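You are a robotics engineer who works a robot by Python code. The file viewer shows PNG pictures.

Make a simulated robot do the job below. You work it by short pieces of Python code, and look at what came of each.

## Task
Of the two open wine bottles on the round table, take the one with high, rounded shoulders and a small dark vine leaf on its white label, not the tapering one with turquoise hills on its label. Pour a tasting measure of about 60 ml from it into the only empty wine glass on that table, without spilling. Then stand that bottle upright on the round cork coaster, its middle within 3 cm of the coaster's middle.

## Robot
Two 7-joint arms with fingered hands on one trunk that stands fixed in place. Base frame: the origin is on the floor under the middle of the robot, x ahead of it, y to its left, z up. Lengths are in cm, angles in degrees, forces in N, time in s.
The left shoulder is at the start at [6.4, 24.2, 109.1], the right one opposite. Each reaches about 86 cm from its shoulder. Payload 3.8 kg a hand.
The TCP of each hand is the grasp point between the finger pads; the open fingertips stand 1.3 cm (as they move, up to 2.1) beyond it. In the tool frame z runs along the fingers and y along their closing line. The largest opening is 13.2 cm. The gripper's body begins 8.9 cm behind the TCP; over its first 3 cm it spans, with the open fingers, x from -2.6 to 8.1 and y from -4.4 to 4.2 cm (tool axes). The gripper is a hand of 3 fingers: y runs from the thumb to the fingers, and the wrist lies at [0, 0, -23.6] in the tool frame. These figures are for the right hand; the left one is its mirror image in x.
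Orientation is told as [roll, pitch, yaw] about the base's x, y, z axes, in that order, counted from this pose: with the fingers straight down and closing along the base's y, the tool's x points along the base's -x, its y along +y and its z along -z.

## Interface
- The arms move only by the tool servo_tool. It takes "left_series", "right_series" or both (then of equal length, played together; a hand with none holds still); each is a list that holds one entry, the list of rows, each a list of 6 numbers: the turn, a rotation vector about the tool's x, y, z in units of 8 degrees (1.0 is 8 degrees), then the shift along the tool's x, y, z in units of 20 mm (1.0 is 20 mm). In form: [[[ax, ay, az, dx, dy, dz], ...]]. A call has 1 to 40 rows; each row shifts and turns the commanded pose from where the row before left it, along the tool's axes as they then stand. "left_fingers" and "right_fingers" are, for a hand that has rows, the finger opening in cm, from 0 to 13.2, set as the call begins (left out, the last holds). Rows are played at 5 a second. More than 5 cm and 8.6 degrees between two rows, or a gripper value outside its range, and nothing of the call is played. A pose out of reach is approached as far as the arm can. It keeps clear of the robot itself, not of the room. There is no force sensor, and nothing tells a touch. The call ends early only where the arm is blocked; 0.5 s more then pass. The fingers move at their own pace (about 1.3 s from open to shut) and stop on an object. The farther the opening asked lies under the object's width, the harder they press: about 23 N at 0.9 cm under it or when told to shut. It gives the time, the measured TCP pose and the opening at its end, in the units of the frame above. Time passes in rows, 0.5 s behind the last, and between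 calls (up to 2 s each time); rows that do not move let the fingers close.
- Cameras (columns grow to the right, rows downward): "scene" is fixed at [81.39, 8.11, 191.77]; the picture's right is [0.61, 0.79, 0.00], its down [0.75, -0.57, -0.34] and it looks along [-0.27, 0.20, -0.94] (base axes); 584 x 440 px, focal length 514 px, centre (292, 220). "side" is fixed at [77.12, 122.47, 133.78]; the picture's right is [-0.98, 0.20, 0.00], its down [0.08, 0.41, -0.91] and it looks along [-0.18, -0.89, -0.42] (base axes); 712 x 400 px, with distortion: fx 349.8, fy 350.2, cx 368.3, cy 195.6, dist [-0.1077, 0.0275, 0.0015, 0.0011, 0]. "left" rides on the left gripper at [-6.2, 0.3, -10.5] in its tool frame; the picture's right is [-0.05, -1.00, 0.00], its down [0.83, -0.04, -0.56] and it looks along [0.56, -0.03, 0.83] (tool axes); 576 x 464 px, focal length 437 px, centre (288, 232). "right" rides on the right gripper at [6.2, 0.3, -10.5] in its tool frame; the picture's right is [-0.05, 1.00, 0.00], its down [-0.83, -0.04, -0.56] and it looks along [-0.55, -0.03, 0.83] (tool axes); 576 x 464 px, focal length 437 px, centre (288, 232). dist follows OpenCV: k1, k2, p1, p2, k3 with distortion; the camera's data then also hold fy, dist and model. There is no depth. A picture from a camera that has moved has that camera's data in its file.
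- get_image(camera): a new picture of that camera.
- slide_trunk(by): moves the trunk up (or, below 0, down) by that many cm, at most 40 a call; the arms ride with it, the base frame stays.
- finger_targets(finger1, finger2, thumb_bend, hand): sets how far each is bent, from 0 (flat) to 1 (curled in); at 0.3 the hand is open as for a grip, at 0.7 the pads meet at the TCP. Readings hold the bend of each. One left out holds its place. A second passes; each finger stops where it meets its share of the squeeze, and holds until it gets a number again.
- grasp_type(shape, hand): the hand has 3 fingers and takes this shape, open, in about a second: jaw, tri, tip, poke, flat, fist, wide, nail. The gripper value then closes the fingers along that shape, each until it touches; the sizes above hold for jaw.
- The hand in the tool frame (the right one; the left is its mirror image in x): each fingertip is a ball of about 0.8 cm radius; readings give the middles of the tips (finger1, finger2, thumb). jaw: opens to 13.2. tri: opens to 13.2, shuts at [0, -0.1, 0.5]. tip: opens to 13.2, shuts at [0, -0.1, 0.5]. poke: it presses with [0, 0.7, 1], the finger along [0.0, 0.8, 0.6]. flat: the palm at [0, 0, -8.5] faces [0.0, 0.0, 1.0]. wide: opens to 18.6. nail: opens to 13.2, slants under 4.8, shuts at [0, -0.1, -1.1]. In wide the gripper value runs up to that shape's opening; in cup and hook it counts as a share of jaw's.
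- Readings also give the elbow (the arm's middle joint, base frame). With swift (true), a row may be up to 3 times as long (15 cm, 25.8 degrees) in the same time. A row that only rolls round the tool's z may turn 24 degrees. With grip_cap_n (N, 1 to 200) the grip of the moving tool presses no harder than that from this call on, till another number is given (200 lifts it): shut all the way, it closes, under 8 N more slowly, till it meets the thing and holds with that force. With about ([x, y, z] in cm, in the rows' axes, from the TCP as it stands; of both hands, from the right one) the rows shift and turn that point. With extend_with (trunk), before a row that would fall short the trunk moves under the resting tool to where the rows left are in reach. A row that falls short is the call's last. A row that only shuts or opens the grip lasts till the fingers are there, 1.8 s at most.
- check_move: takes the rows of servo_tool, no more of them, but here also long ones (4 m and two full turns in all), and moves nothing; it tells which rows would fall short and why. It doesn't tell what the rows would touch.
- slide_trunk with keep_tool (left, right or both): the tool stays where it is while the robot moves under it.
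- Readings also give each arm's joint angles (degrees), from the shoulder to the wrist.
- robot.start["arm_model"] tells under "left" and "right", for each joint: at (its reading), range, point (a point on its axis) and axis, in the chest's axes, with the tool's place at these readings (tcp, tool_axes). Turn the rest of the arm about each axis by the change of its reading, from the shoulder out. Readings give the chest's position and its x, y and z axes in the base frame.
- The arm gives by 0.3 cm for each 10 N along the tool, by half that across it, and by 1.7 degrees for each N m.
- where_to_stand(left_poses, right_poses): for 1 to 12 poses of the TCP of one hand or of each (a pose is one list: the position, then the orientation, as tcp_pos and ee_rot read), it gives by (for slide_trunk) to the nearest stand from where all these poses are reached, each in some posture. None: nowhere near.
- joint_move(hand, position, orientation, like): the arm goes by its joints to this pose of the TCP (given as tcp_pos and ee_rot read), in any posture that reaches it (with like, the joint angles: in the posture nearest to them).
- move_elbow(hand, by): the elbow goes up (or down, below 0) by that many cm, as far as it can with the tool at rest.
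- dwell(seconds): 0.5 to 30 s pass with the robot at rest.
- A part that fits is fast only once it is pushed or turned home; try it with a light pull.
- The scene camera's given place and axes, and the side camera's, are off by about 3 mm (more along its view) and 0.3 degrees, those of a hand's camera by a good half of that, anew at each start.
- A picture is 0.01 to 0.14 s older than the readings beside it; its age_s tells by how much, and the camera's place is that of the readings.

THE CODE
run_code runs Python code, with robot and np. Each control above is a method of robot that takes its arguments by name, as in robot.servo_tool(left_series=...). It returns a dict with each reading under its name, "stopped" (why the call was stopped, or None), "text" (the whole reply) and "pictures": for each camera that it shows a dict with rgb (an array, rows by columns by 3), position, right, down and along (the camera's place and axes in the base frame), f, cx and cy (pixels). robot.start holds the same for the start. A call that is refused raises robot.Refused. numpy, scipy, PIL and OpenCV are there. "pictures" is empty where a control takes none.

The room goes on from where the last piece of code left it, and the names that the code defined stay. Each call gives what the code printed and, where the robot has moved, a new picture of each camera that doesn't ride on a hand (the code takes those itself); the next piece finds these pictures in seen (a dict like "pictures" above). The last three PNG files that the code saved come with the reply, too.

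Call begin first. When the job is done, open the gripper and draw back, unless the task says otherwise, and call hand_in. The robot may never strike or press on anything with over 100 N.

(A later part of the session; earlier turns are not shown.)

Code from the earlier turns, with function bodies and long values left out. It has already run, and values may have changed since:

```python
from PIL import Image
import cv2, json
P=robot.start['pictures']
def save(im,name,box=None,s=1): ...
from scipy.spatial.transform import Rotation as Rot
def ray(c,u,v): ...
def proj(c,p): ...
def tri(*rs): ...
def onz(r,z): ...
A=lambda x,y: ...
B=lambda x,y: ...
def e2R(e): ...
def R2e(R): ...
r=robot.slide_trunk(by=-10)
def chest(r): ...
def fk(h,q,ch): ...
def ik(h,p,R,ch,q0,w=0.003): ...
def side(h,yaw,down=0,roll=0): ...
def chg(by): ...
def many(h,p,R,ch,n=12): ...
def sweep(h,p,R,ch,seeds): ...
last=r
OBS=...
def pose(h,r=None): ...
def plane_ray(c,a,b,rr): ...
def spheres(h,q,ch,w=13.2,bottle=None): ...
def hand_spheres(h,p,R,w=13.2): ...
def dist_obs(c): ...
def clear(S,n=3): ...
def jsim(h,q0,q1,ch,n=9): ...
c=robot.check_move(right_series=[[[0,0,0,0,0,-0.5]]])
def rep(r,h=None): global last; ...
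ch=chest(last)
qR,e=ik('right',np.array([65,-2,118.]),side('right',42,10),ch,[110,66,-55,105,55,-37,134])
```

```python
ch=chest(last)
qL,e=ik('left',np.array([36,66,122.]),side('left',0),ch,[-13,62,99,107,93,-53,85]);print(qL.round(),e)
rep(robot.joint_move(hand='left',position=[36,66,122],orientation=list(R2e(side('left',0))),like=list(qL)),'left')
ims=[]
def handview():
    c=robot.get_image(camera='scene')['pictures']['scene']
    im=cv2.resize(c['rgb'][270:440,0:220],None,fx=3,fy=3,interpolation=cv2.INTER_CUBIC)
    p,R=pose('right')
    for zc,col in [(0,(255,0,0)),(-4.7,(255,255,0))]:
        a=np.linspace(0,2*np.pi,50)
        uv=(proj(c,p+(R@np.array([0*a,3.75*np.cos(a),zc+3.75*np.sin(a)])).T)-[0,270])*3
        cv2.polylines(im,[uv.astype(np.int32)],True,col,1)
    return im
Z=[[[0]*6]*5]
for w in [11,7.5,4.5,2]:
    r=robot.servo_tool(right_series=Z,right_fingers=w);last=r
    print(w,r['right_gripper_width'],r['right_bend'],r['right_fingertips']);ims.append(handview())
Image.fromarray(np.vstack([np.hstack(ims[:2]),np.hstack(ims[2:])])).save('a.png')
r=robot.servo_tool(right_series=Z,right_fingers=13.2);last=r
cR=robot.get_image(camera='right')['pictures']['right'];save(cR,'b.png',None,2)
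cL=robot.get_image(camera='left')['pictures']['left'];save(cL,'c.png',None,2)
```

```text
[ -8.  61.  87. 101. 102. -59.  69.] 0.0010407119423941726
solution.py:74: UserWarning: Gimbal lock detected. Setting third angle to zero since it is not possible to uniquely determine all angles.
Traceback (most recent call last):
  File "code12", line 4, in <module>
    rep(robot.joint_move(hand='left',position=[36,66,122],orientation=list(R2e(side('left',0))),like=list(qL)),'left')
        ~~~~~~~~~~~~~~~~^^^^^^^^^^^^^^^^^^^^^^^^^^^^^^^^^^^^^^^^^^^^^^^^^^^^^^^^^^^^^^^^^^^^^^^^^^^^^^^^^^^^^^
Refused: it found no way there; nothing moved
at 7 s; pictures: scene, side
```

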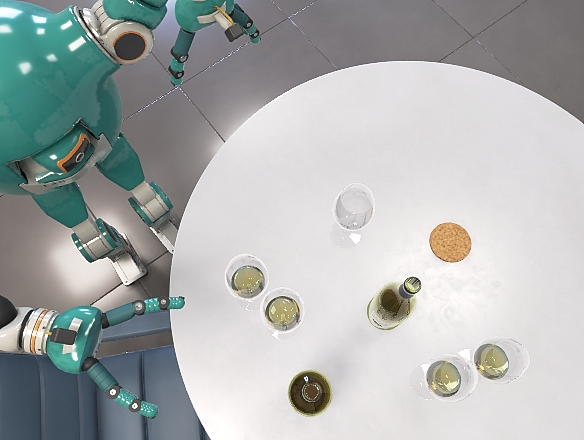

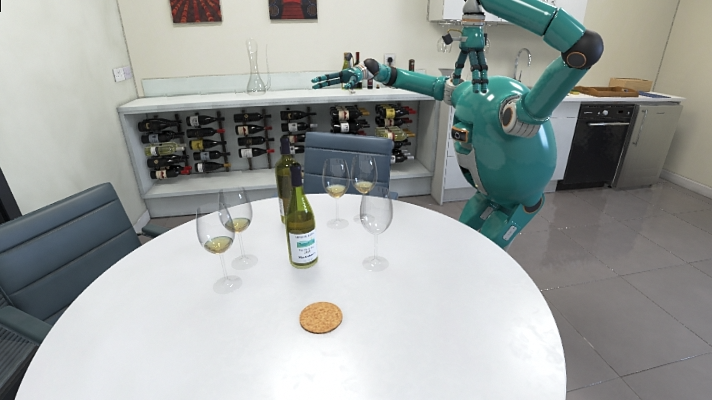

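```python
import warnings;warnings.filterwarnings('ignore')
def jm(h,q):
    p,R,_=fk(h,q,chest(last))
    U,_,V=np.linalg.svd(R);R=U@V
    return rep(robot.joint_move(hand=h,position=[float(x) for x in p],orientation=[float(x) for x in R2e(R)],like=[float(x) for x in q]),h)
q0=np.array(last['left_joint angles'])
jsim('left',q0,qL,ch,7)
for t in [1/3,2/3,1]:
    jm('left',q0*(1-t)+qL*t)
ims=[]
def handview():
    c=robot.get_image(camera='scene')['pictures']['scene']
    im=cv2.resize(c['rgb'][270:440,0:220],None,fx=3,fy=3,interpolation=cv2.INTER_CUBIC)
    p,R=pose('right')
    for zc,col in [(0,(255,0,0)),(-4.7,(255,255,0))]:
        a=np.linspace(0,2*np.pi,50)
        uv=(proj(c,p+(R@np.array([0*a,3.75*np.cos(a),zc+3.75*np.sin(a)])).T)-[0,270])*3
        cv2.polylines(im,[uv.astype(np.int32)],True,col,1)
    return im
Z=[[[0]*6]*5]
for w in [11,7.5,4.5,2]:
    r=robot.servo_tool(right_series=Z,right_fingers=w);last=r
    print(w,r['right_gripper_width'],r['right_bend'],r['right_fingertips']);ims.append(handview())
Image.fromarray(np.vstack([np.hstack(ims[:2]),np.hstack(ims[2:])])).save('a.png')
r=robot.servo_tool(right_series=Z,right_fingers=13.2);last=r
cR=robot.get_image(camera='right')['pictures']['right'];save(cR,'b.png',None,2)
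cL=robot.get_image(camera='left')['pictures']['left'];save(cL,'c.png',None,2)
```

```text
tcp [ 31.  31. 122.] elbow [  9.  47. 132.] [('g4', 31.8, 'finger'), ('empty', 32.2, 'finger'), ('g3', 38.5, 'finger')]
  tcp [ 32.  19. 127.] elbow [ 11.  51. 127.] [('g4', 31.7, 'finger'), ('empty', 36.3, 'finger'), ('table', 37.0, 'upper')]
  tcp [ 34.  19. 142.] elbow [ 12.  54. 121.] [('table', 35.2, 'upper'), ('g4', 41.8, 'cam'), ('empty', 41.9, 'fore')]
  tcp [ 38.  34. 153.] elbow [ 10.  56. 115.] [('table', 33.6, 'upper'), ('empty', 40.2, 'fore'), ('g4', 44.6, 'upper')]
  tcp [ 42.  53. 150.] elbow [  7.  57. 109.] [('table', 30.8, 'upper'), ('empty', 40.5, 'fore'), ('g4', 45.2, 'upper')]
  tcp [ 42.  65. 136.] elbow [  3.  56. 103.] [('table', 27.4, 'upper'), ('empty', 37.6, 'finger'), ('taper', 44.8, 'finger')]
  tcp [ 36.  66. 122.] elbow [-3. 54. 99.] [('table', 26.7, 'upper'), ('empty', 32.7, 'finger'), ('taper', 45.8, 'finger')]
left t 9.2 tcp [ 33.51  18.68 142.29] head -85.8 down -5.4 xaxis [-0.797 -0.001  0.605] w 13.17 q [61.8, 131.1, -11.4, 102.9, 40.2, 64.8, -34.8] elbow [5.02, 49.85, 128.87] [('table', 37.6, 'upper'), ('g4', 41.7, 'cam'), ('empty', 41.9, 'cam')]
Traceback (most recent call last):
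  File "code13", line 10, in <module>
    jm('left',q0*(1-t)+qL*t)
    ~~^^^^^^^^^^^^^^^^^^^^^^
  File "code13", line 6, in jm
    return rep(robot.joint_move(hand=h,position=[float(x) for x in p],orientation=[float(x) for x in R2e(R)],like=[float(x) for x in q]),h)
               ~~~~~~~~~~~~~~~~^^^^^^^^^^^^^^^^^^^^^^^^^^^^^^^^^^^^^^^^^^^^^^^^^^^^^^^^^^^^^^^^^^^^^^^^^^^^^^^^^^^^^^^^^^^^^^^^^^^^^^^^^
Refused: it found no way there; nothing moved
at 9 s; pictures: scene, side
```

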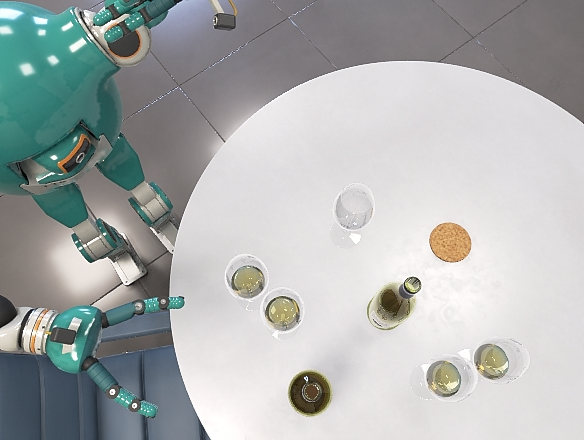

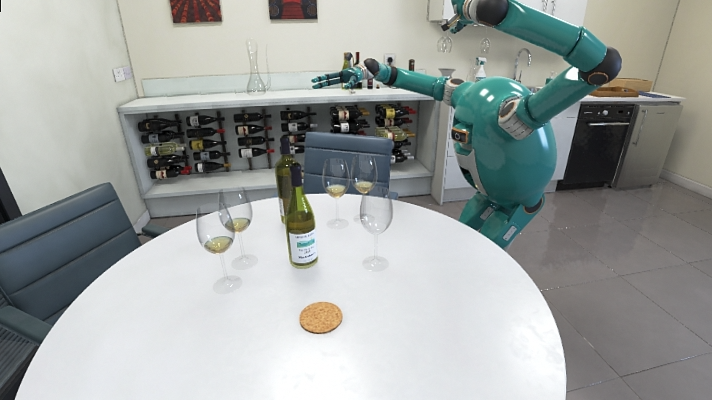

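```python
ch=chest(last)
q0=np.array(last['left_joint angles'])
jsim('left',q0,qL,ch,7)
for t in [1,0.8,0.65,0.5,0.35,0.2]:
    try:
        jm('left',q0*(1-t)+qL*t);print('ok',t);break
    except robot.Refused as e: print(t,e)
```

```text
tcp [ 34.  19. 142.] elbow [  5.  50. 129.] [('table', 37.6, 'upper'), ('g4', 41.7, 'cam'), ('empty', 41.9, 'cam')]
  tcp [ 40.  20. 148.] elbow [ 10.  52. 125.] [('table', 36.1, 'upper'), ('empty', 40.3, 'fore'), ('g4', 41.1, 'cam')]
  tcp [ 46.  28. 150.] elbow [ 13.  54. 120.] [('table', 34.2, 'upper'), ('empty', 37.2, 'fore'), ('g4', 42.1, 'cam')]
  tcp [ 50.  39. 148.] elbow [ 13.  56. 114.] [('table', 32.5, 'upper'), ('empty', 35.2, 'fore'), ('taper', 41.3, 'finger')]
  tcp [ 51.  51. 140.] elbow [ 10.  56. 107.] [('table', 28.6, 'upper'), ('empty', 34.5, 'finger'), ('taper', 36.5, 'finger')]
  tcp [ 47.  60. 130.] elbow [  5.  56. 102.] [('table', 25.5, 'upper'), ('empty', 30.4, 'finger'), ('taper', 37.6, 'finger')]
  tcp [ 36.  66. 121.] elbow [-3. 54. 99.] [('table', 26.3, 'upper'), ('empty', 32.0, 'finger'), ('taper', 45.3, 'finger')]
left t 13.0 tcp [ 36.15  65.95 121.41] head 0.1 down 0.5 xaxis [-0.009 -0.    -1.   ] w 13.17 q [-29.7, 61.9, 84.2, 101.4, 119.9, -40.5, 59.5] elbow [-9.27, 53.4, 105.67] [('empty', 32.0, 'finger'), ('table', 34.5, 'upper'), ('taper', 45.2, 'finger')]
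ok 1
at 13 s; pictures: scene, side
```

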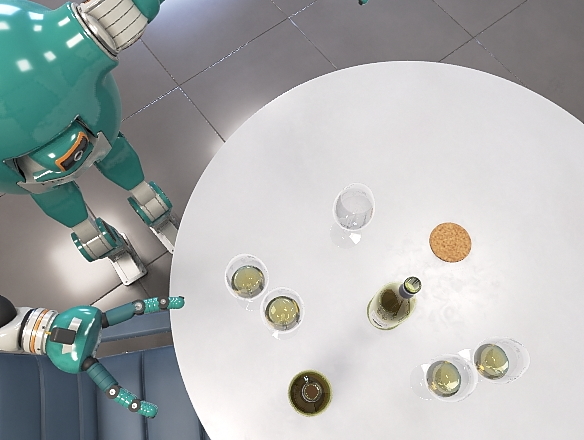

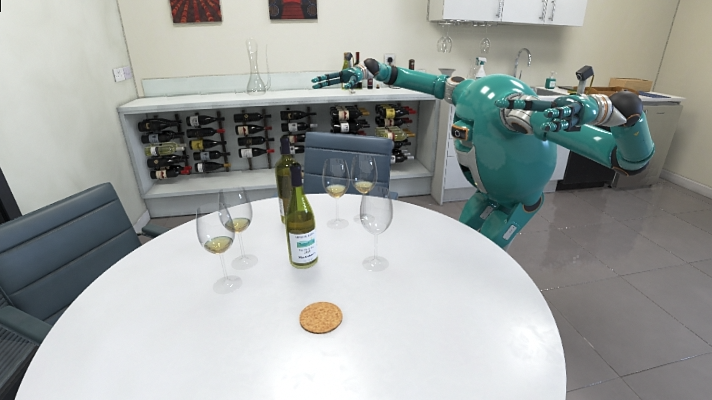

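```python
ims=[]
def handview():
    c=robot.get_image(camera='scene')['pictures']['scene']
    im=cv2.resize(c['rgb'][270:440,0:220],None,fx=3,fy=3,interpolation=cv2.INTER_CUBIC)
    p,R=pose('right')
    for zc,col in [(0,(255,0,0)),(-4.7,(255,255,0))]:
        a=np.linspace(0,2*np.pi,50)
        uv=(proj(c,p+(R@np.array([0*a,3.75*np.cos(a),zc+3.75*np.sin(a)])).T)-[0,270])*3
        cv2.polylines(im,[uv.astype(np.int32)],True,col,1)
    return im
Z=[[[0]*6]*5]
for w in [11,7.5,4.5,2]:
    r=robot.servo_tool(right_series=Z,right_fingers=w);last=r
    print(w,r['right_gripper_width'],r['right_bend'],r['right_fingertips']);ims.append(handview())
Image.fromarray(np.vstack([np.hstack(ims[:2]),np.hstack(ims[2:])])).save('a.png')
r=robot.servo_tool(right_series=Z,right_fingers=13.2);rep(r)
cR=robot.get_image(camera='right')['pictures']['right'];save(cR,'b.png',None,2)
cL=robot.get_image(camera='left')['pictures']['left'];save(cL,'c.png',None,2)
```

```text
11 10.85 [0.37, 0.37, 0.38] [[1.17, 6.22, 0.6], [-1.26, 6.19, 0.6], [0.0, -6.42, 0.43]]
7.5 7.51 [0.48, 0.48, 0.47] [[1.27, 4.55, 0.61], [-1.21, 4.48, 0.64], [-0.03, -4.62, 0.39]]
4.5 4.3 [0.57, 0.57, 0.57] [[1.19, 3.04, 0.45], [-1.19, 3.05, 0.49], [0.02, -3.06, 0.31]]
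2 1.9 [0.64, 0.64, 0.64] [[1.17, 1.76, 0.53], [-1.17, 1.82, 0.51], [-0.03, -1.91, 0.44]]
left t 22.8 tcp [ 36.19  65.95 121.42] head 0.1 down 0.5 xaxis [-0.009  0.002 -1.   ] w 13.17 q [-29.6, 61.9, 84.2, 101.4, 119.9, -40.5, 59.4] elbow [-9.06, 53.6, 105.43] [('empty', 32.0, 'finger'), ('table', 34.5, 'upper'), ('taper', 45.2, 'finger')]
right t 22.8 tcp [ 64.96  -2.02 118.01] head 42.0 down 10.1 xaxis [0.132 0.116 0.985] w 13.1 q [106.1, 66.6, -61.8, 106.6, 50.0, -30.7, 141.0] elbow [32.98, -42.99, 116.5] [('g4', 20.8, 'finger'), ('g3', 21.7, 'finger'), ('chair', 23.0, 'upper')]
at 23 s; pictures: scene, side, a.png, b.png, c.png
```

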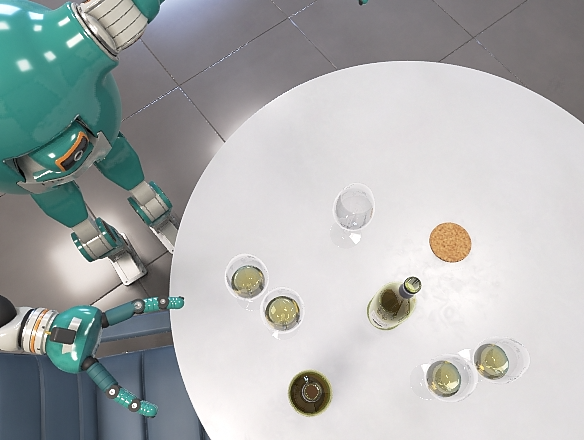

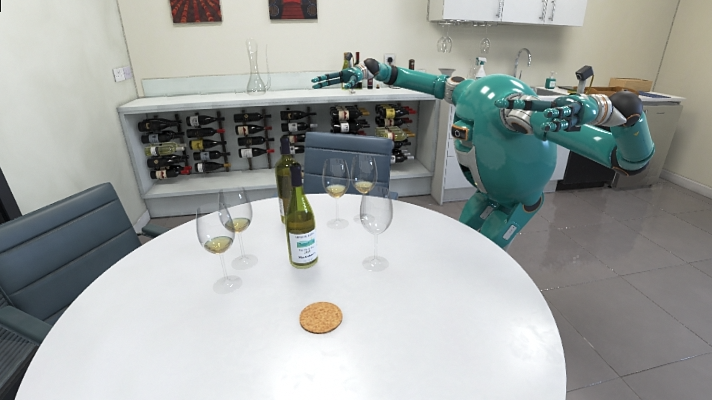

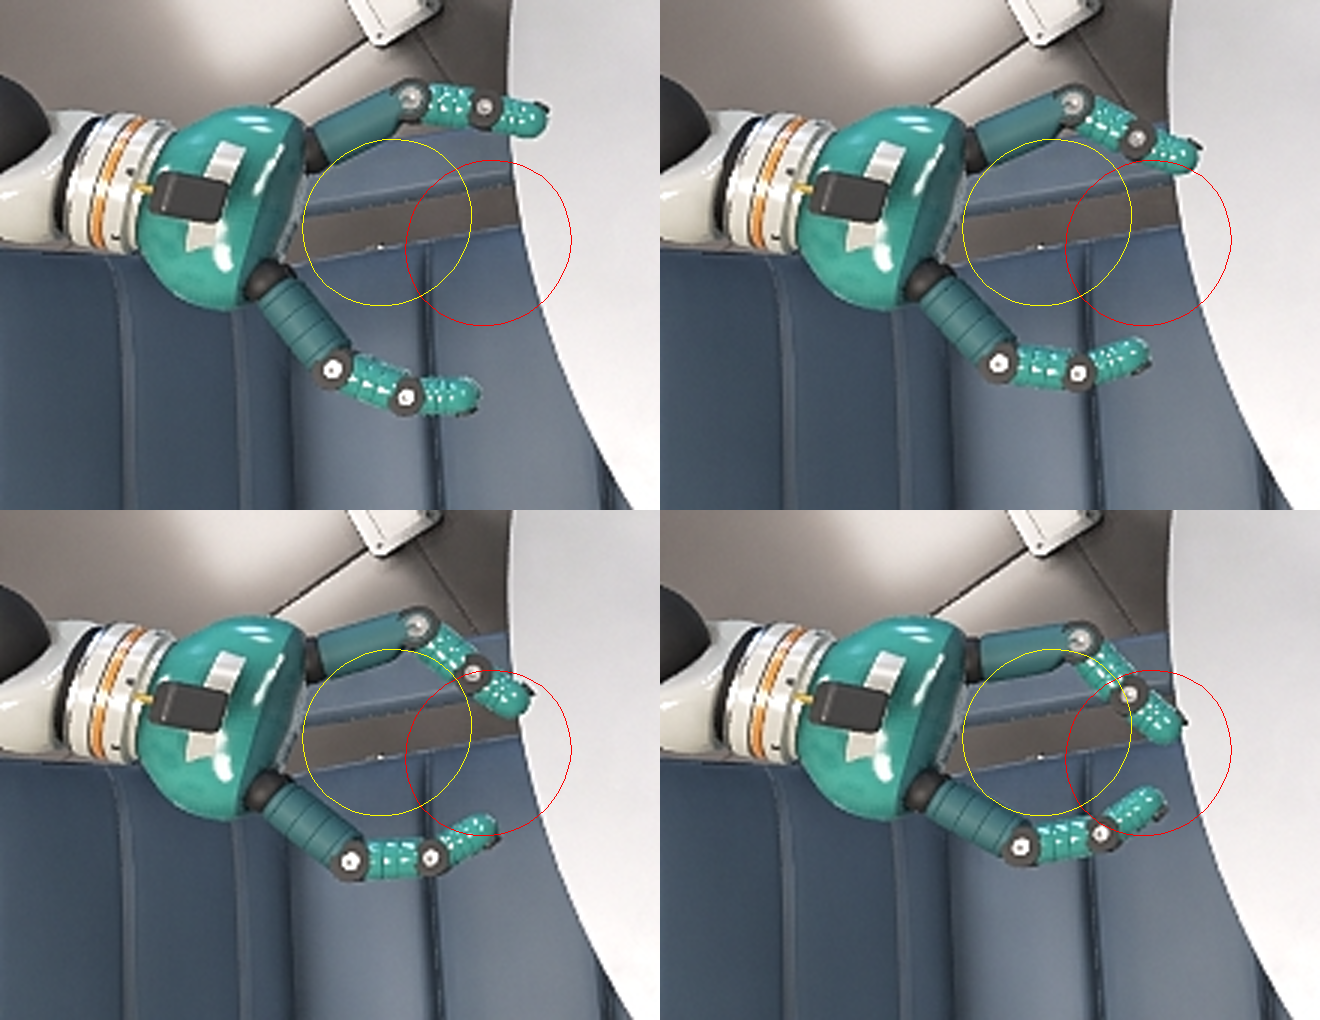

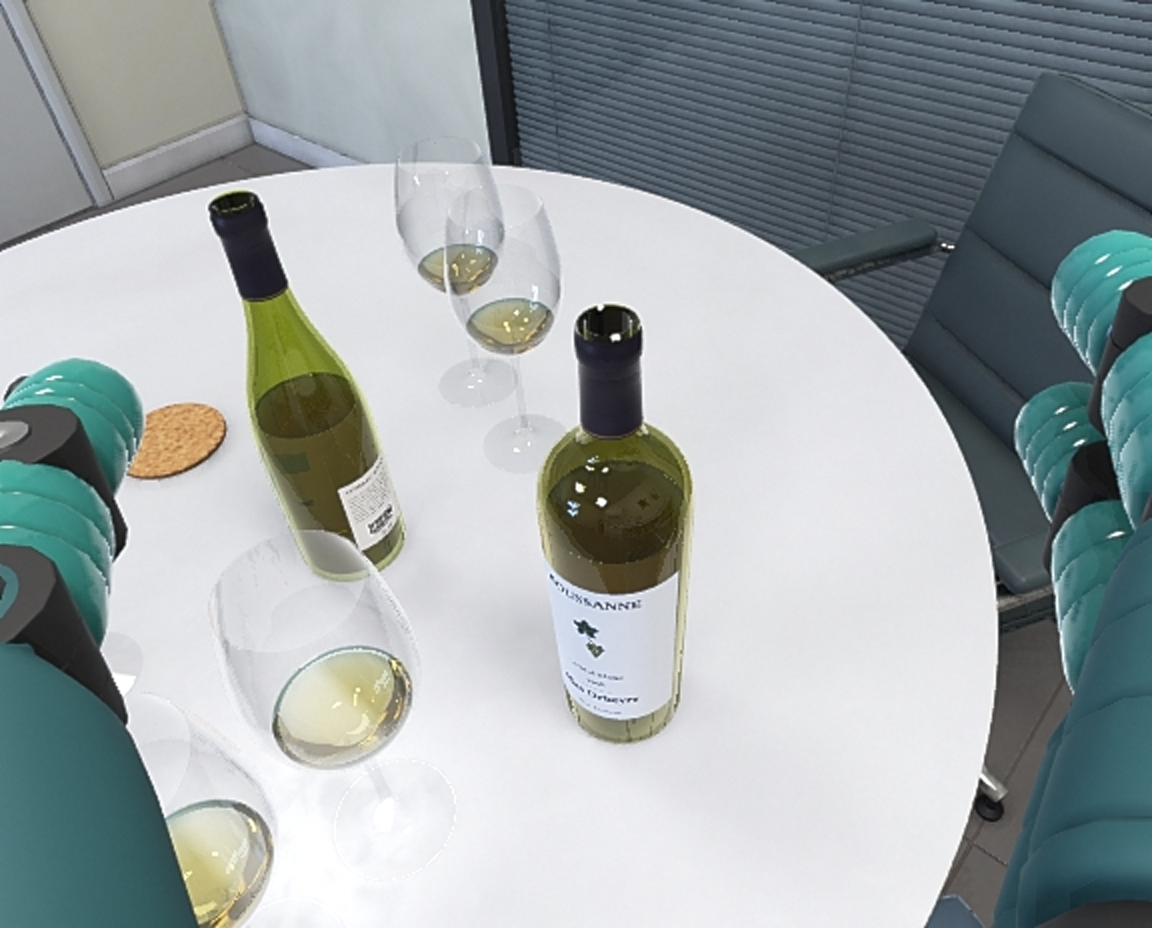

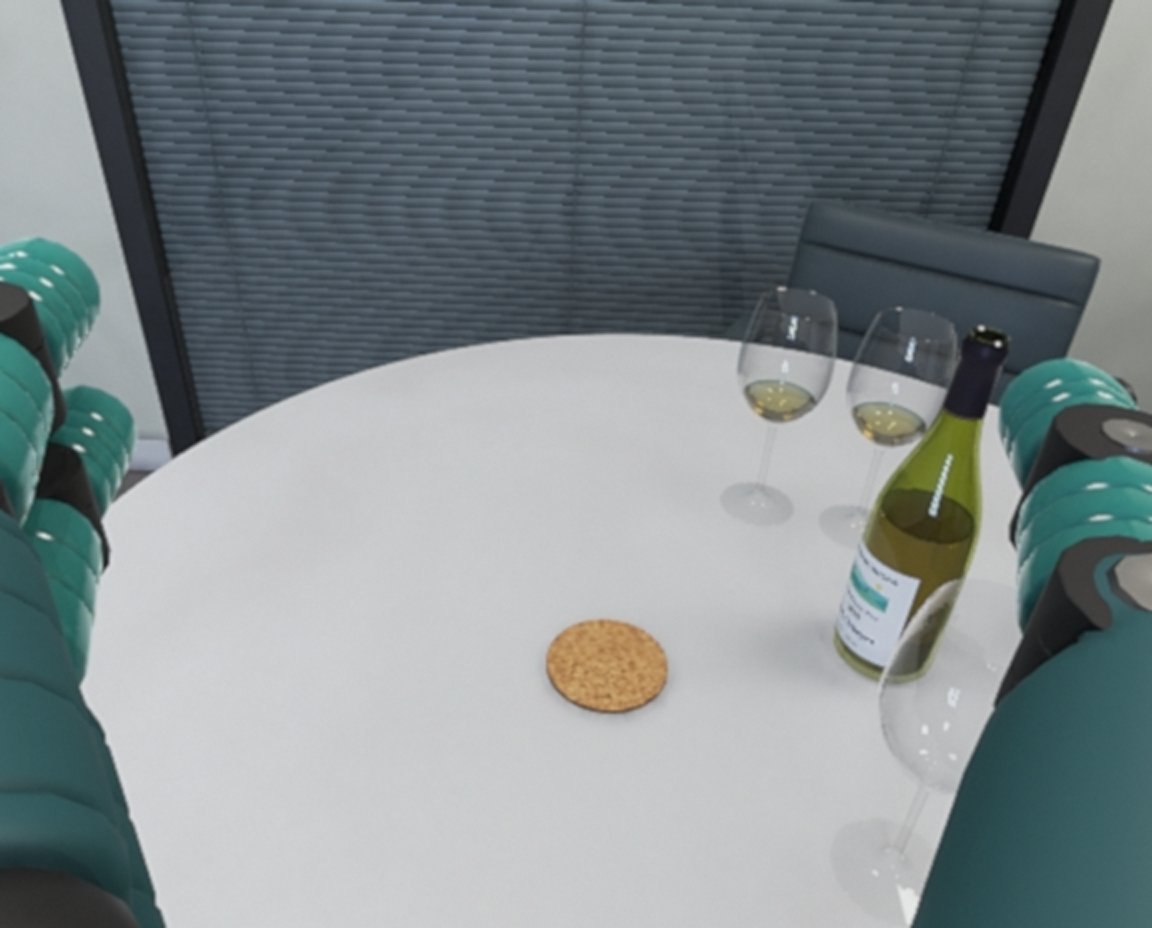

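```python
print('mouth',tri(ray(cR,609/2,320/2),A(335,695),B(522,88)))
print('mouth',tri(ray(cR,609/2,320/2),B(522,88)))
print('taper',tri(ray(cR,234/2,203/2),ray(cL,989/2,336/2)),tri(ray(cR,234/2,203/2),ray(cL,989/2,336/2),A(638,374),B(577,222)))
print('coaster',tri(ray(cR,175/2,440/2),ray(cL,607/2,664/2)),tri(ray(cL,607/2,664/2),A(751,246),B(705,985)))
print('g3 foot',tri(ray(cR,396/2,819/2),B(789,519)))
def circ(c,ctr,axis,rad,n=60):
    axis=np.array(axis,float);u=np.cross(axis,[0.3,0.9,0.1]);u/=np.linalg.norm(u);v=np.cross(axis,u)
    a=np.linspace(0,2*np.pi,n)
    return proj(c,np.array(ctr)+rad*(np.outer(np.cos(a),u)+np.outer(np.sin(a),v)))
def overlay(c,curves,box,s,name=None,col=(255,0,0)):
    im=cv2.resize(np.ascontiguousarray(c['rgb'][box[1]:box[3],box[0]:box[2]]),None,fx=s,fy=s,interpolation=cv2.INTER_CUBIC)
    for uv in curves:
        cv2.polylines(im,[np.round((uv-box[:2])*s*16).astype(np.int32)],False,col,1,cv2.LINE_AA,4)
    if name: Image.fromarray(im).save(name)
    return im
bx=np.array([82,11.6,73.8])
BP=[(0.3,3.7),(10,3.7),(18.2,3.4),(20,3.7),(24.5,1.45),(30.1,1.45)]
overlay(cR,[circ(cR,bx+[0,0,z],[0,0,1],rr) for z,rr in BP],(250,140,370,385),5,'a.png');
save(cR,'b.png',(250,140,370,385),5)
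```

```text
mouth (array([ 81.95,  11.91, 104.15]), [0.25, 0.21, 0.18])
mouth (array([ 82.02,  12.21, 104.13]), [0.13, 0.13])
taper (array([ 79.06,  37.45, 103.35]), [0.02, 0.02]) (array([ 78.84,  37.08, 103.46]), [0.07, 0.45, 0.4, 0.17])
coaster (array([76.55, 61.11, 73.48]), [0.03, 0.03]) (array([75.75, 60.72, 74.12]), [0.47, 0.44, 0.17])
g3 foot (array([66.64, 17.32, 73.97]), [0.05, 0.05])
at 23 s; pictures: a.png, b.png
```

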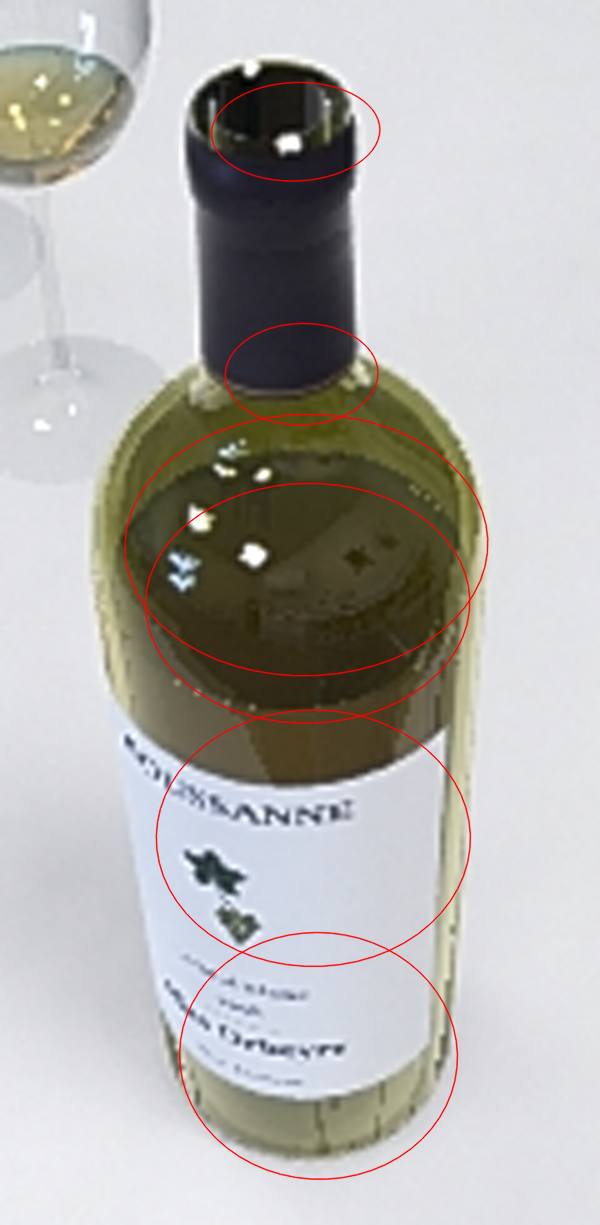

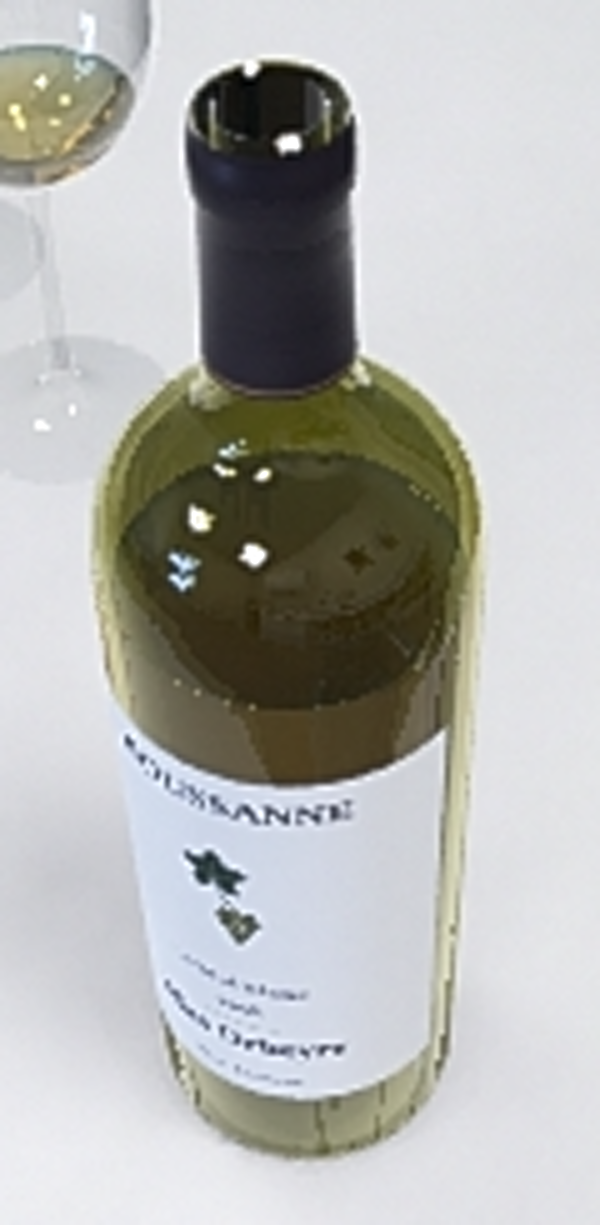

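```python
from scipy.spatial.transform import Slerp
CMD={}
def sync(h): CMD[h]=pose(h)
def mkrows(p,R,poses):
    rows=[]
    for p2,R2 in poses:
        rows.append([float(x) for x in np.r_[np.degrees(Rot.from_matrix(R.T@R2).as_rotvec())/8,R.T@(p2-p)/2]]);p,R=p2,R2
    return rows
def interp(p,R,p2,R2,v=1.2,w=3,n=None,smooth=True):
    rv=Rot.from_matrix(R.T@R2).as_rotvec()
    n=n or max(2,int(np.ceil(max(np.linalg.norm(p2-p)/v,np.degrees(np.linalg.norm(rv))/w))))
    ts=np.arange(1,n+1)/n
    if smooth: ts=0.5*ts+0.5*(3*ts**2-2*ts**3)
    return [(p+(p2-p)*t,R@Rot.from_rotvec(rv*t).as_matrix()) for t in ts]
def play(h,poses,check=True,show=True,**kw):
    for i in range(0,len(poses),40):
        ps=poses[i:i+40];rows=mkrows(*CMD[h],ps)
        if check:
            c=robot.check_move(**{h+'_series':[rows]})
            if 'every row is in reach' not in c['text']:
                print(c['text']);raise RuntimeError('reach')
        r=robot.servo_tool(**{h+'_series':[rows]},**kw);CMD[h]=ps[-1]
        globals()['last']=r
        if r['stopped']:
            rep(r,h);sync(h);raise RuntimeError('stopped')
    if show:
        rep(r,h);p,R=pose(h)
        print('   meas-cmd',(p-CMD[h][0]).round(2),np.degrees(Rot.from_matrix(R@CMD[h][1].T).as_rotvec()).round(2))
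    return r
def goto(h,p2=None,R2=None,v=1.2,w=3,n=None,**kw):
    p,R=CMD[h]
    p2=p if p2 is None else np.array(p2,float);R2=R if R2 is None else R2
    return play(h,interp(p,R,p2,R2,v,w,n),**kw)
def cam(n): return robot.get_image(camera=n)['pictures'][n]
sync('right');sync('left')
goto('right',[78,8.5,118],side('right',42))
rep(robot.slide_trunk(by=-8))
rep(robot.slide_trunk(by=-11,keep_tool='both'));print(last['chest position'],last['trunk travel left (down, up)'])
cR=cam('right');save(cR,'a.png',None,2)
```

```text
right t 26.0 tcp [ 77.97   8.53 118.09] head 42.1 down -0.1 xaxis [-0.005  0.004  1.   ] w 13.1 q [111.4, 38.2, -65.1, 65.4, 43.2, -13.3, 134.3] elbow [39.94, -28.39, 113.3] [('g3', 19.2, 'hand'), ('g4', 21.1, 'hand'), ('chair', 22.0, 'upper')]
   meas-cmd [-0.03  0.03  0.09] [-0.25 -0.31  0.1 ]
left t 27.5 tcp [ 36.32  65.98 113.43] head 0.2 down 0.5 xaxis [-0.009  0.001 -1.   ] w 13.17 q [-9.3, 59.7, 92.4, 101.5, 107.4, -56.0, 67.1] elbow [-3.32, 53.53, 91.81] [('table', 21.8, 'upper'), ('empty', 26.9, 'finger'), ('taper', 43.0, 'finger')]
right t 27.5 tcp [ 78.01   8.5  110.13] head 42.2 down 0.2 xaxis [0.002 0.002 1.   ] w 13.1 q [100.9, 22.8, -19.4, 71.3, 43.2, -37.8, 92.1] elbow [40.89, -23.13, 93.71] [('chair', 10.6, 'upper'), ('g3', 11.8, 'finger'), ('g4', 14.8, 'finger')]
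left t 30.2 tcp [ 36.33  65.98 113.38] head 0.0 down 0.5 xaxis [-0.009  0.001 -1.   ] w 13.17 q [-15.0, 70.7, 110.9, 91.7, 109.3, -62.8, 73.0] elbow [-0.17, 55.43, 88.87] [('table', 15.8, 'upper'), ('empty', 26.8, 'finger'), ('taper', 42.9, 'finger')]
right t 30.2 tcp [ 78.     8.43 110.01] head 42.1 down -0.3 xaxis [-0.007  0.001  1.   ] w 13.1 q [117.4, 24.6, -16.3, 69.7, 43.0, -47.3, 94.0] elbow [44.0, -21.71, 89.55] [('chair', 9.3, 'upper'), ('g3', 11.8, 'finger'), ('g4', 14.9, 'finger')]
[7.18, -0.07, 92.08] [-21.1, 27.0]
at 30 s; pictures: scene, side, a.png
```

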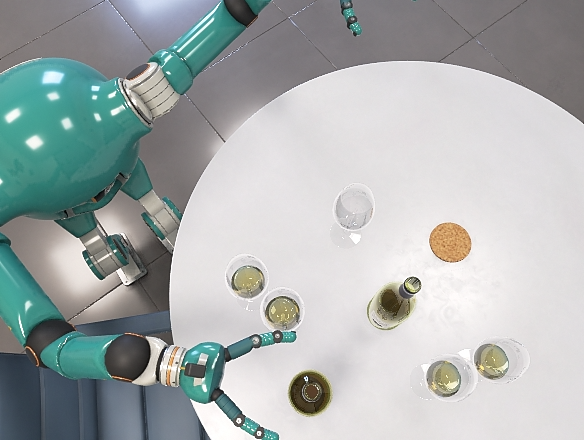

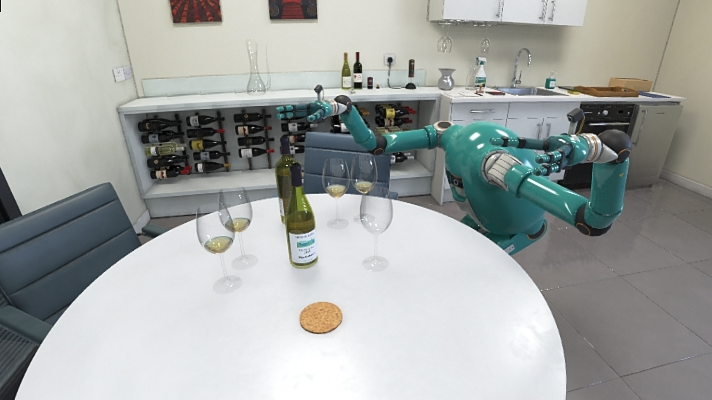

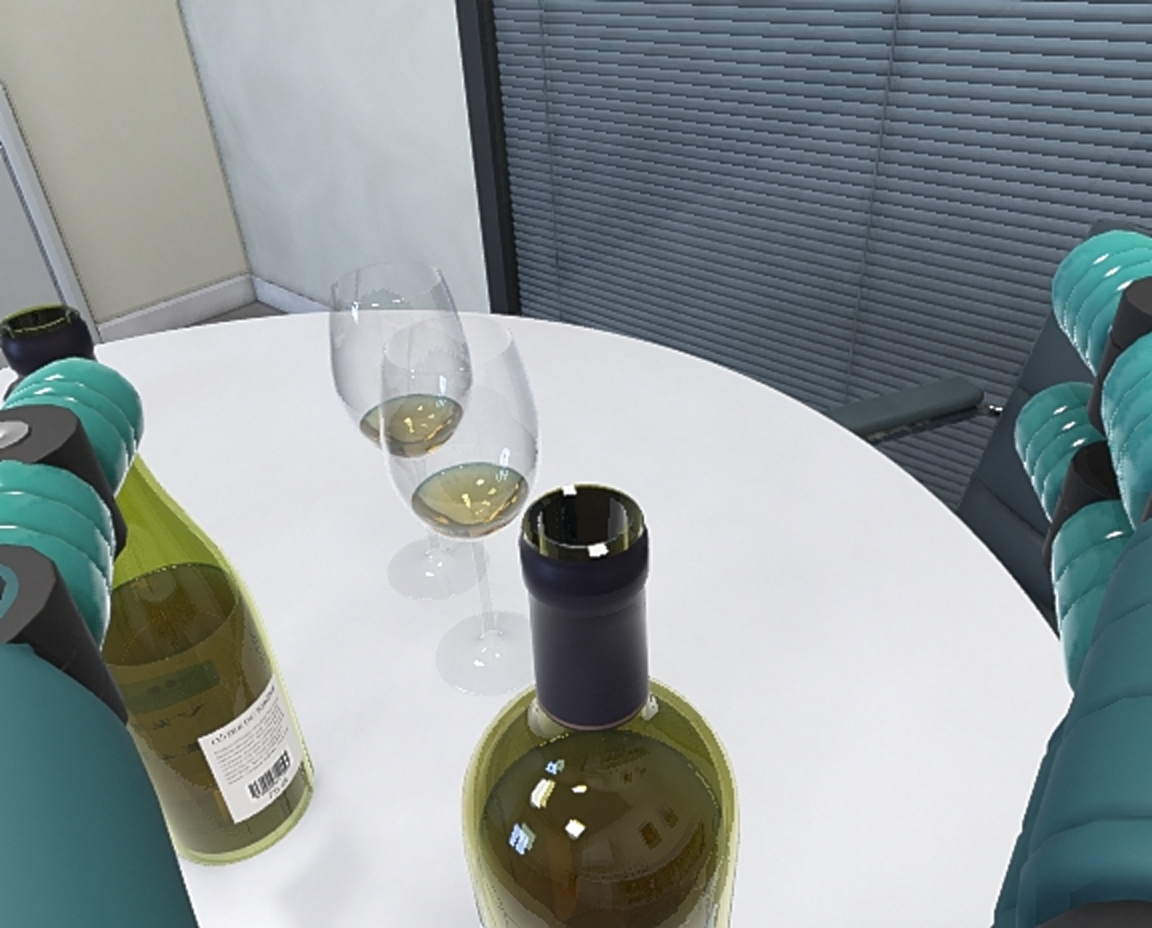

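```python
rr=ray(cR,584/2,522/2)
print(tri(rr,B(522,88)),tri(rr,A(335,695)),onz(rr,104.1))
BOT=np.array([82.0,12.15])
Rg=side('right',42);dg=Rg[:,2]
sync('right')
def at(depth,z,xy=None,d=None): 
    xy=BOT if xy is None else xy; d=dg if d is None else d
    return np.array([*xy,z])+d*depth
goto('right',at(-1,108),Rg)
goto('right',at(-1,97),Rg)
cR=cam('right');save(cR,'a.png',None,1.5)
```

```text
(array([ 82.02,  12.24, 104.13]), [0.13, 0.13]) (array([ 81.85,  11.78, 104.58]), [0.14, 0.14]) [ 82.22  12.32 104.1 ]
right t 31.6 tcp [ 81.24  11.54 108.08] head 42.0 down 0.2 xaxis [0.002 0.003 1.   ] w 13.1 q [120.9, 20.1, -17.4, 56.3, 44.7, -39.9, 88.2] elbow [44.11, -18.32, 90.56] [('g3', 10.2, 'finger'), ('chair', 11.2, 'upper'), ('g4', 14.1, 'hand')]
   meas-cmd [-0.02  0.06  0.08] [-0.15  0.14  0.  ]
right t 34.2 tcp [81.35 11.53 97.01] head 42.0 down 0.3 xaxis [0.004 0.003 1.   ] w 13.1 q [107.7, 19.2, -19.2, 64.7, 40.7, -33.8, 89.1] elbow [42.61, -19.9, 82.53] [('g3', 2.5, 'finger'), ('chair', 9.8, 'upper'), ('g4', 10.4, 'hand')]
   meas-cmd [0.09 0.05 0.01] [-0.19  0.23 -0.  ]
at 34 s; pictures: scene, side, a.png
```

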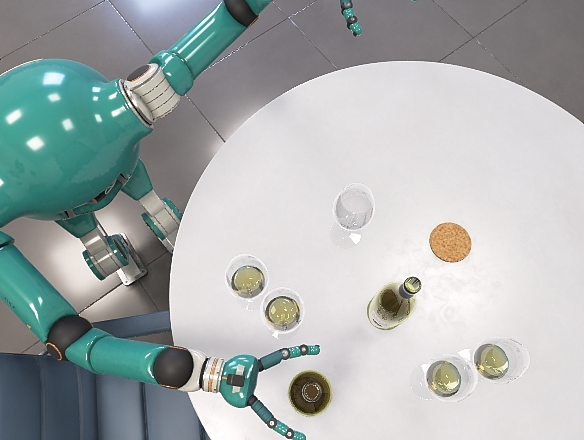

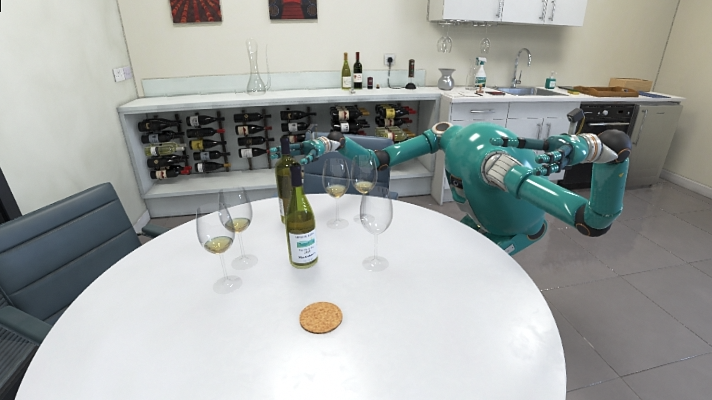

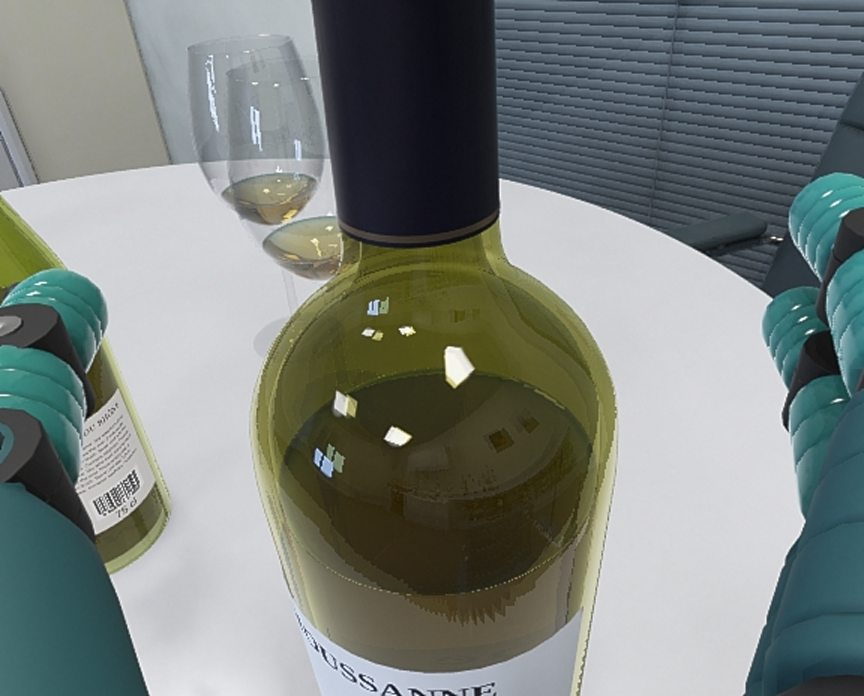

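```python
def edge_off(c,u,v,xy):
    o,d=ray(c,u,v);n=np.array([d[1],-d[0]])/np.hypot(d[0],d[1])
    t=((xy-o[:2])@d[:2])/(d[:2]@d[:2])
    return round(float((o[:2]-xy)@n),2),round(float(o[2]+t*d[2]),1)
for u,v in [(333,180),(497,180),(251,440),(617,430),(284,590),(602,580)]:
    print(edge_off(cR,u/1.5,v/1.5,BOT))
goto('right',at(1.5,92),Rg,v=1)
goto('right',at(1.5,87.5),Rg,v=1)
cR=cam('right');save(cR,'a.png',None,1.5)
save(cam('scene'),'b.png',(170,270,390,440),4)
```

```text
(-1.8, 99.4)
(1.08, 99.2)
(-4.2, 94.7)
(3.66, 94.2)
(-4.36, 90.1)
(3.81, 89.4)
right t 35.8 tcp [83.2  13.27 91.98] head 41.9 down 0.2 xaxis [0.003 0.002 1.   ] w 13.1 q [107.0, 16.4, -21.4, 55.7, 45.4, -25.2, 82.1] elbow [42.2, -18.5, 81.68] [('g3', 3.3, 'finger'), ('table', 8.8, 'fore'), ('g4', 10.5, 'hand')]
   meas-cmd [ 0.09  0.12 -0.02] [-0.13  0.15 -0.1 ]
right t 37.1 tcp [83.13 13.33 87.55] head 41.8 down 0.0 xaxis [0. 0. 1.] w 13.1 q [103.1, 15.7, -22.7, 55.1, 47.6, -20.9, 78.7] elbow [41.68, -18.47, 79.53] [('g3', 3.2, 'finger'), ('table', 5.8, 'fore'), ('g4', 10.4, 'hand')]
   meas-cmd [0.02 0.18 0.05] [-0.   0.  -0.2]
at 37 s; pictures: scene, side, a.png, b.png
```

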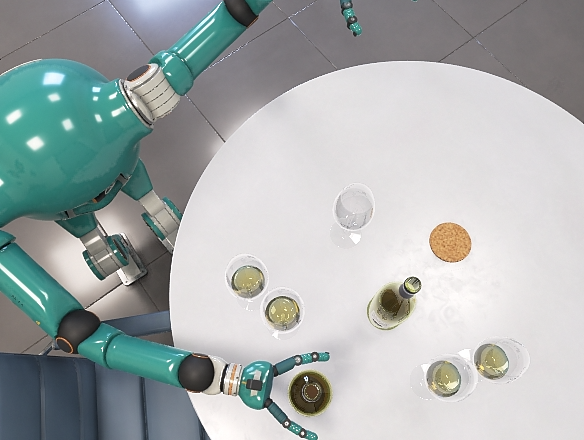

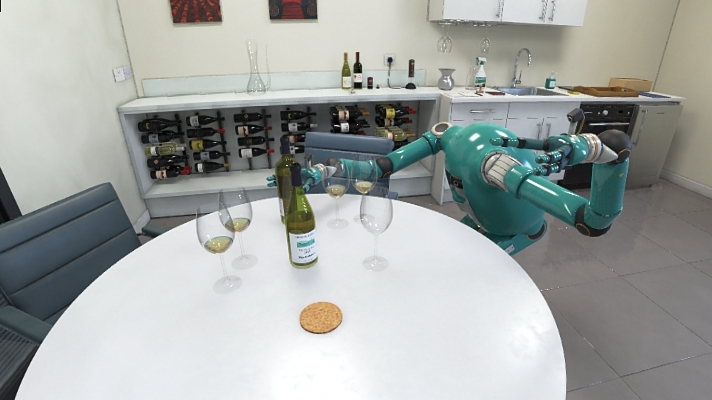

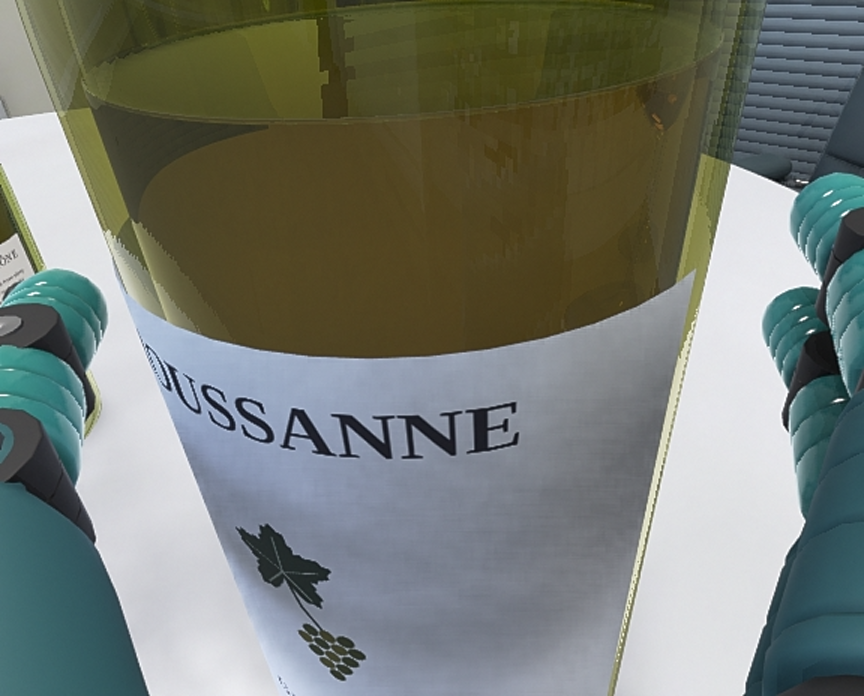

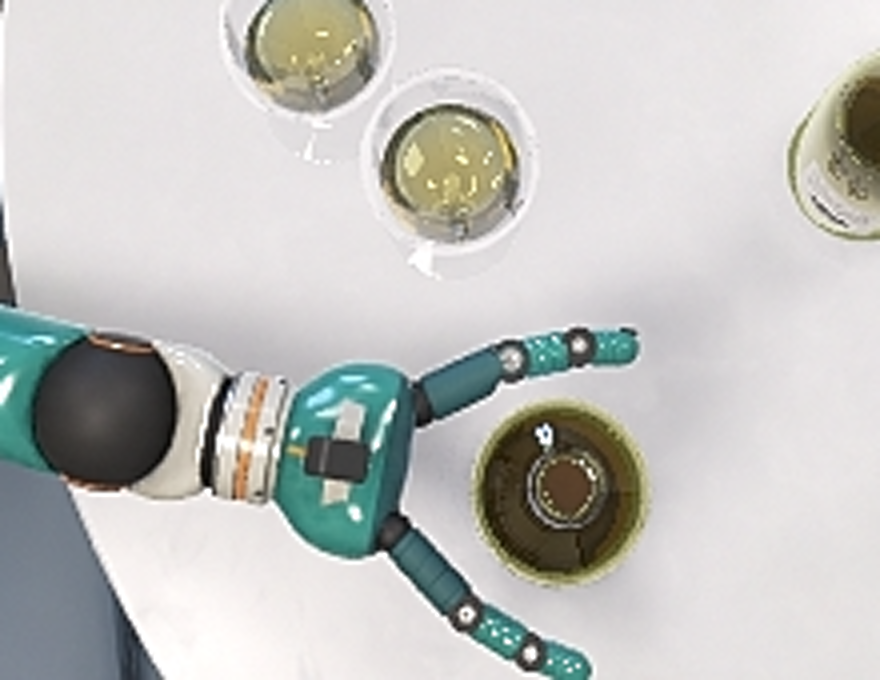

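```python
BOT=np.array([81.85,12.25])
goto('right',at(3.8,87.5),Rg,v=0.6)
save(cam('scene'),'a.png',(230,330,390,440),5)
r=robot.servo_tool(right_series=[[[0]*6]*4],right_fingers=8);rep(r,'right')
r=robot.servo_tool(right_series=[[[0]*6]*8],right_fingers=0);rep(r,'right');print(r['right_bend'],r['right_fingertips'])
save(cam('scene'),'b.png',(230,330,390,440),5)
cR=cam('right');save(cR,'c.png',None,1.5)
```

```text
right t 38.2 tcp [84.7  14.79 87.44] head 42.0 down 0.1 xaxis [0.001 0.002 1.   ] w 13.1 q [108.8, 14.2, -26.9, 44.0, 59.5, -15.5, 69.9] elbow [42.17, -16.7, 82.42] [('g3', 4.2, 'finger'), ('table', 6.5, 'fore'), ('g4', 10.1, 'hand')]
   meas-cmd [ 0.03 -0.   -0.06] [-0.09  0.05 -0.  ]
right t 40.4 tcp [84.68 14.78 87.41] head 41.9 down 0.3 xaxis [0.004 0.003 1.   ] w 7.96 q [108.7, 14.2, -26.8, 44.1, 59.3, -15.6, 70.1] elbow [42.17, -16.7, 82.42] [('g3', 5.0, 'finger'), ('table', 6.5, 'fore'), ('g4', 10.1, 'hand')]
right t 43.4 tcp [84.7  14.84 87.41] head 41.8 down 0.2 xaxis [0.003 0.002 1.   ] w 4.4 q [108.8, 14.2, -26.8, 43.9, 59.4, -15.6, 70.0] elbow [42.17, -16.7, 82.42] [('g3', 5.1, 'finger'), ('table', 6.5, 'fore'), ('g4', 10.2, 'hand')]
[0.62, 0.62, 0.54] [[1.2, 2.2, 0.22], [-1.23, 2.2, 0.31], [0.02, -3.18, 0.22]]
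at 43 s; pictures: scene, side, a.png, b.png, c.png
```

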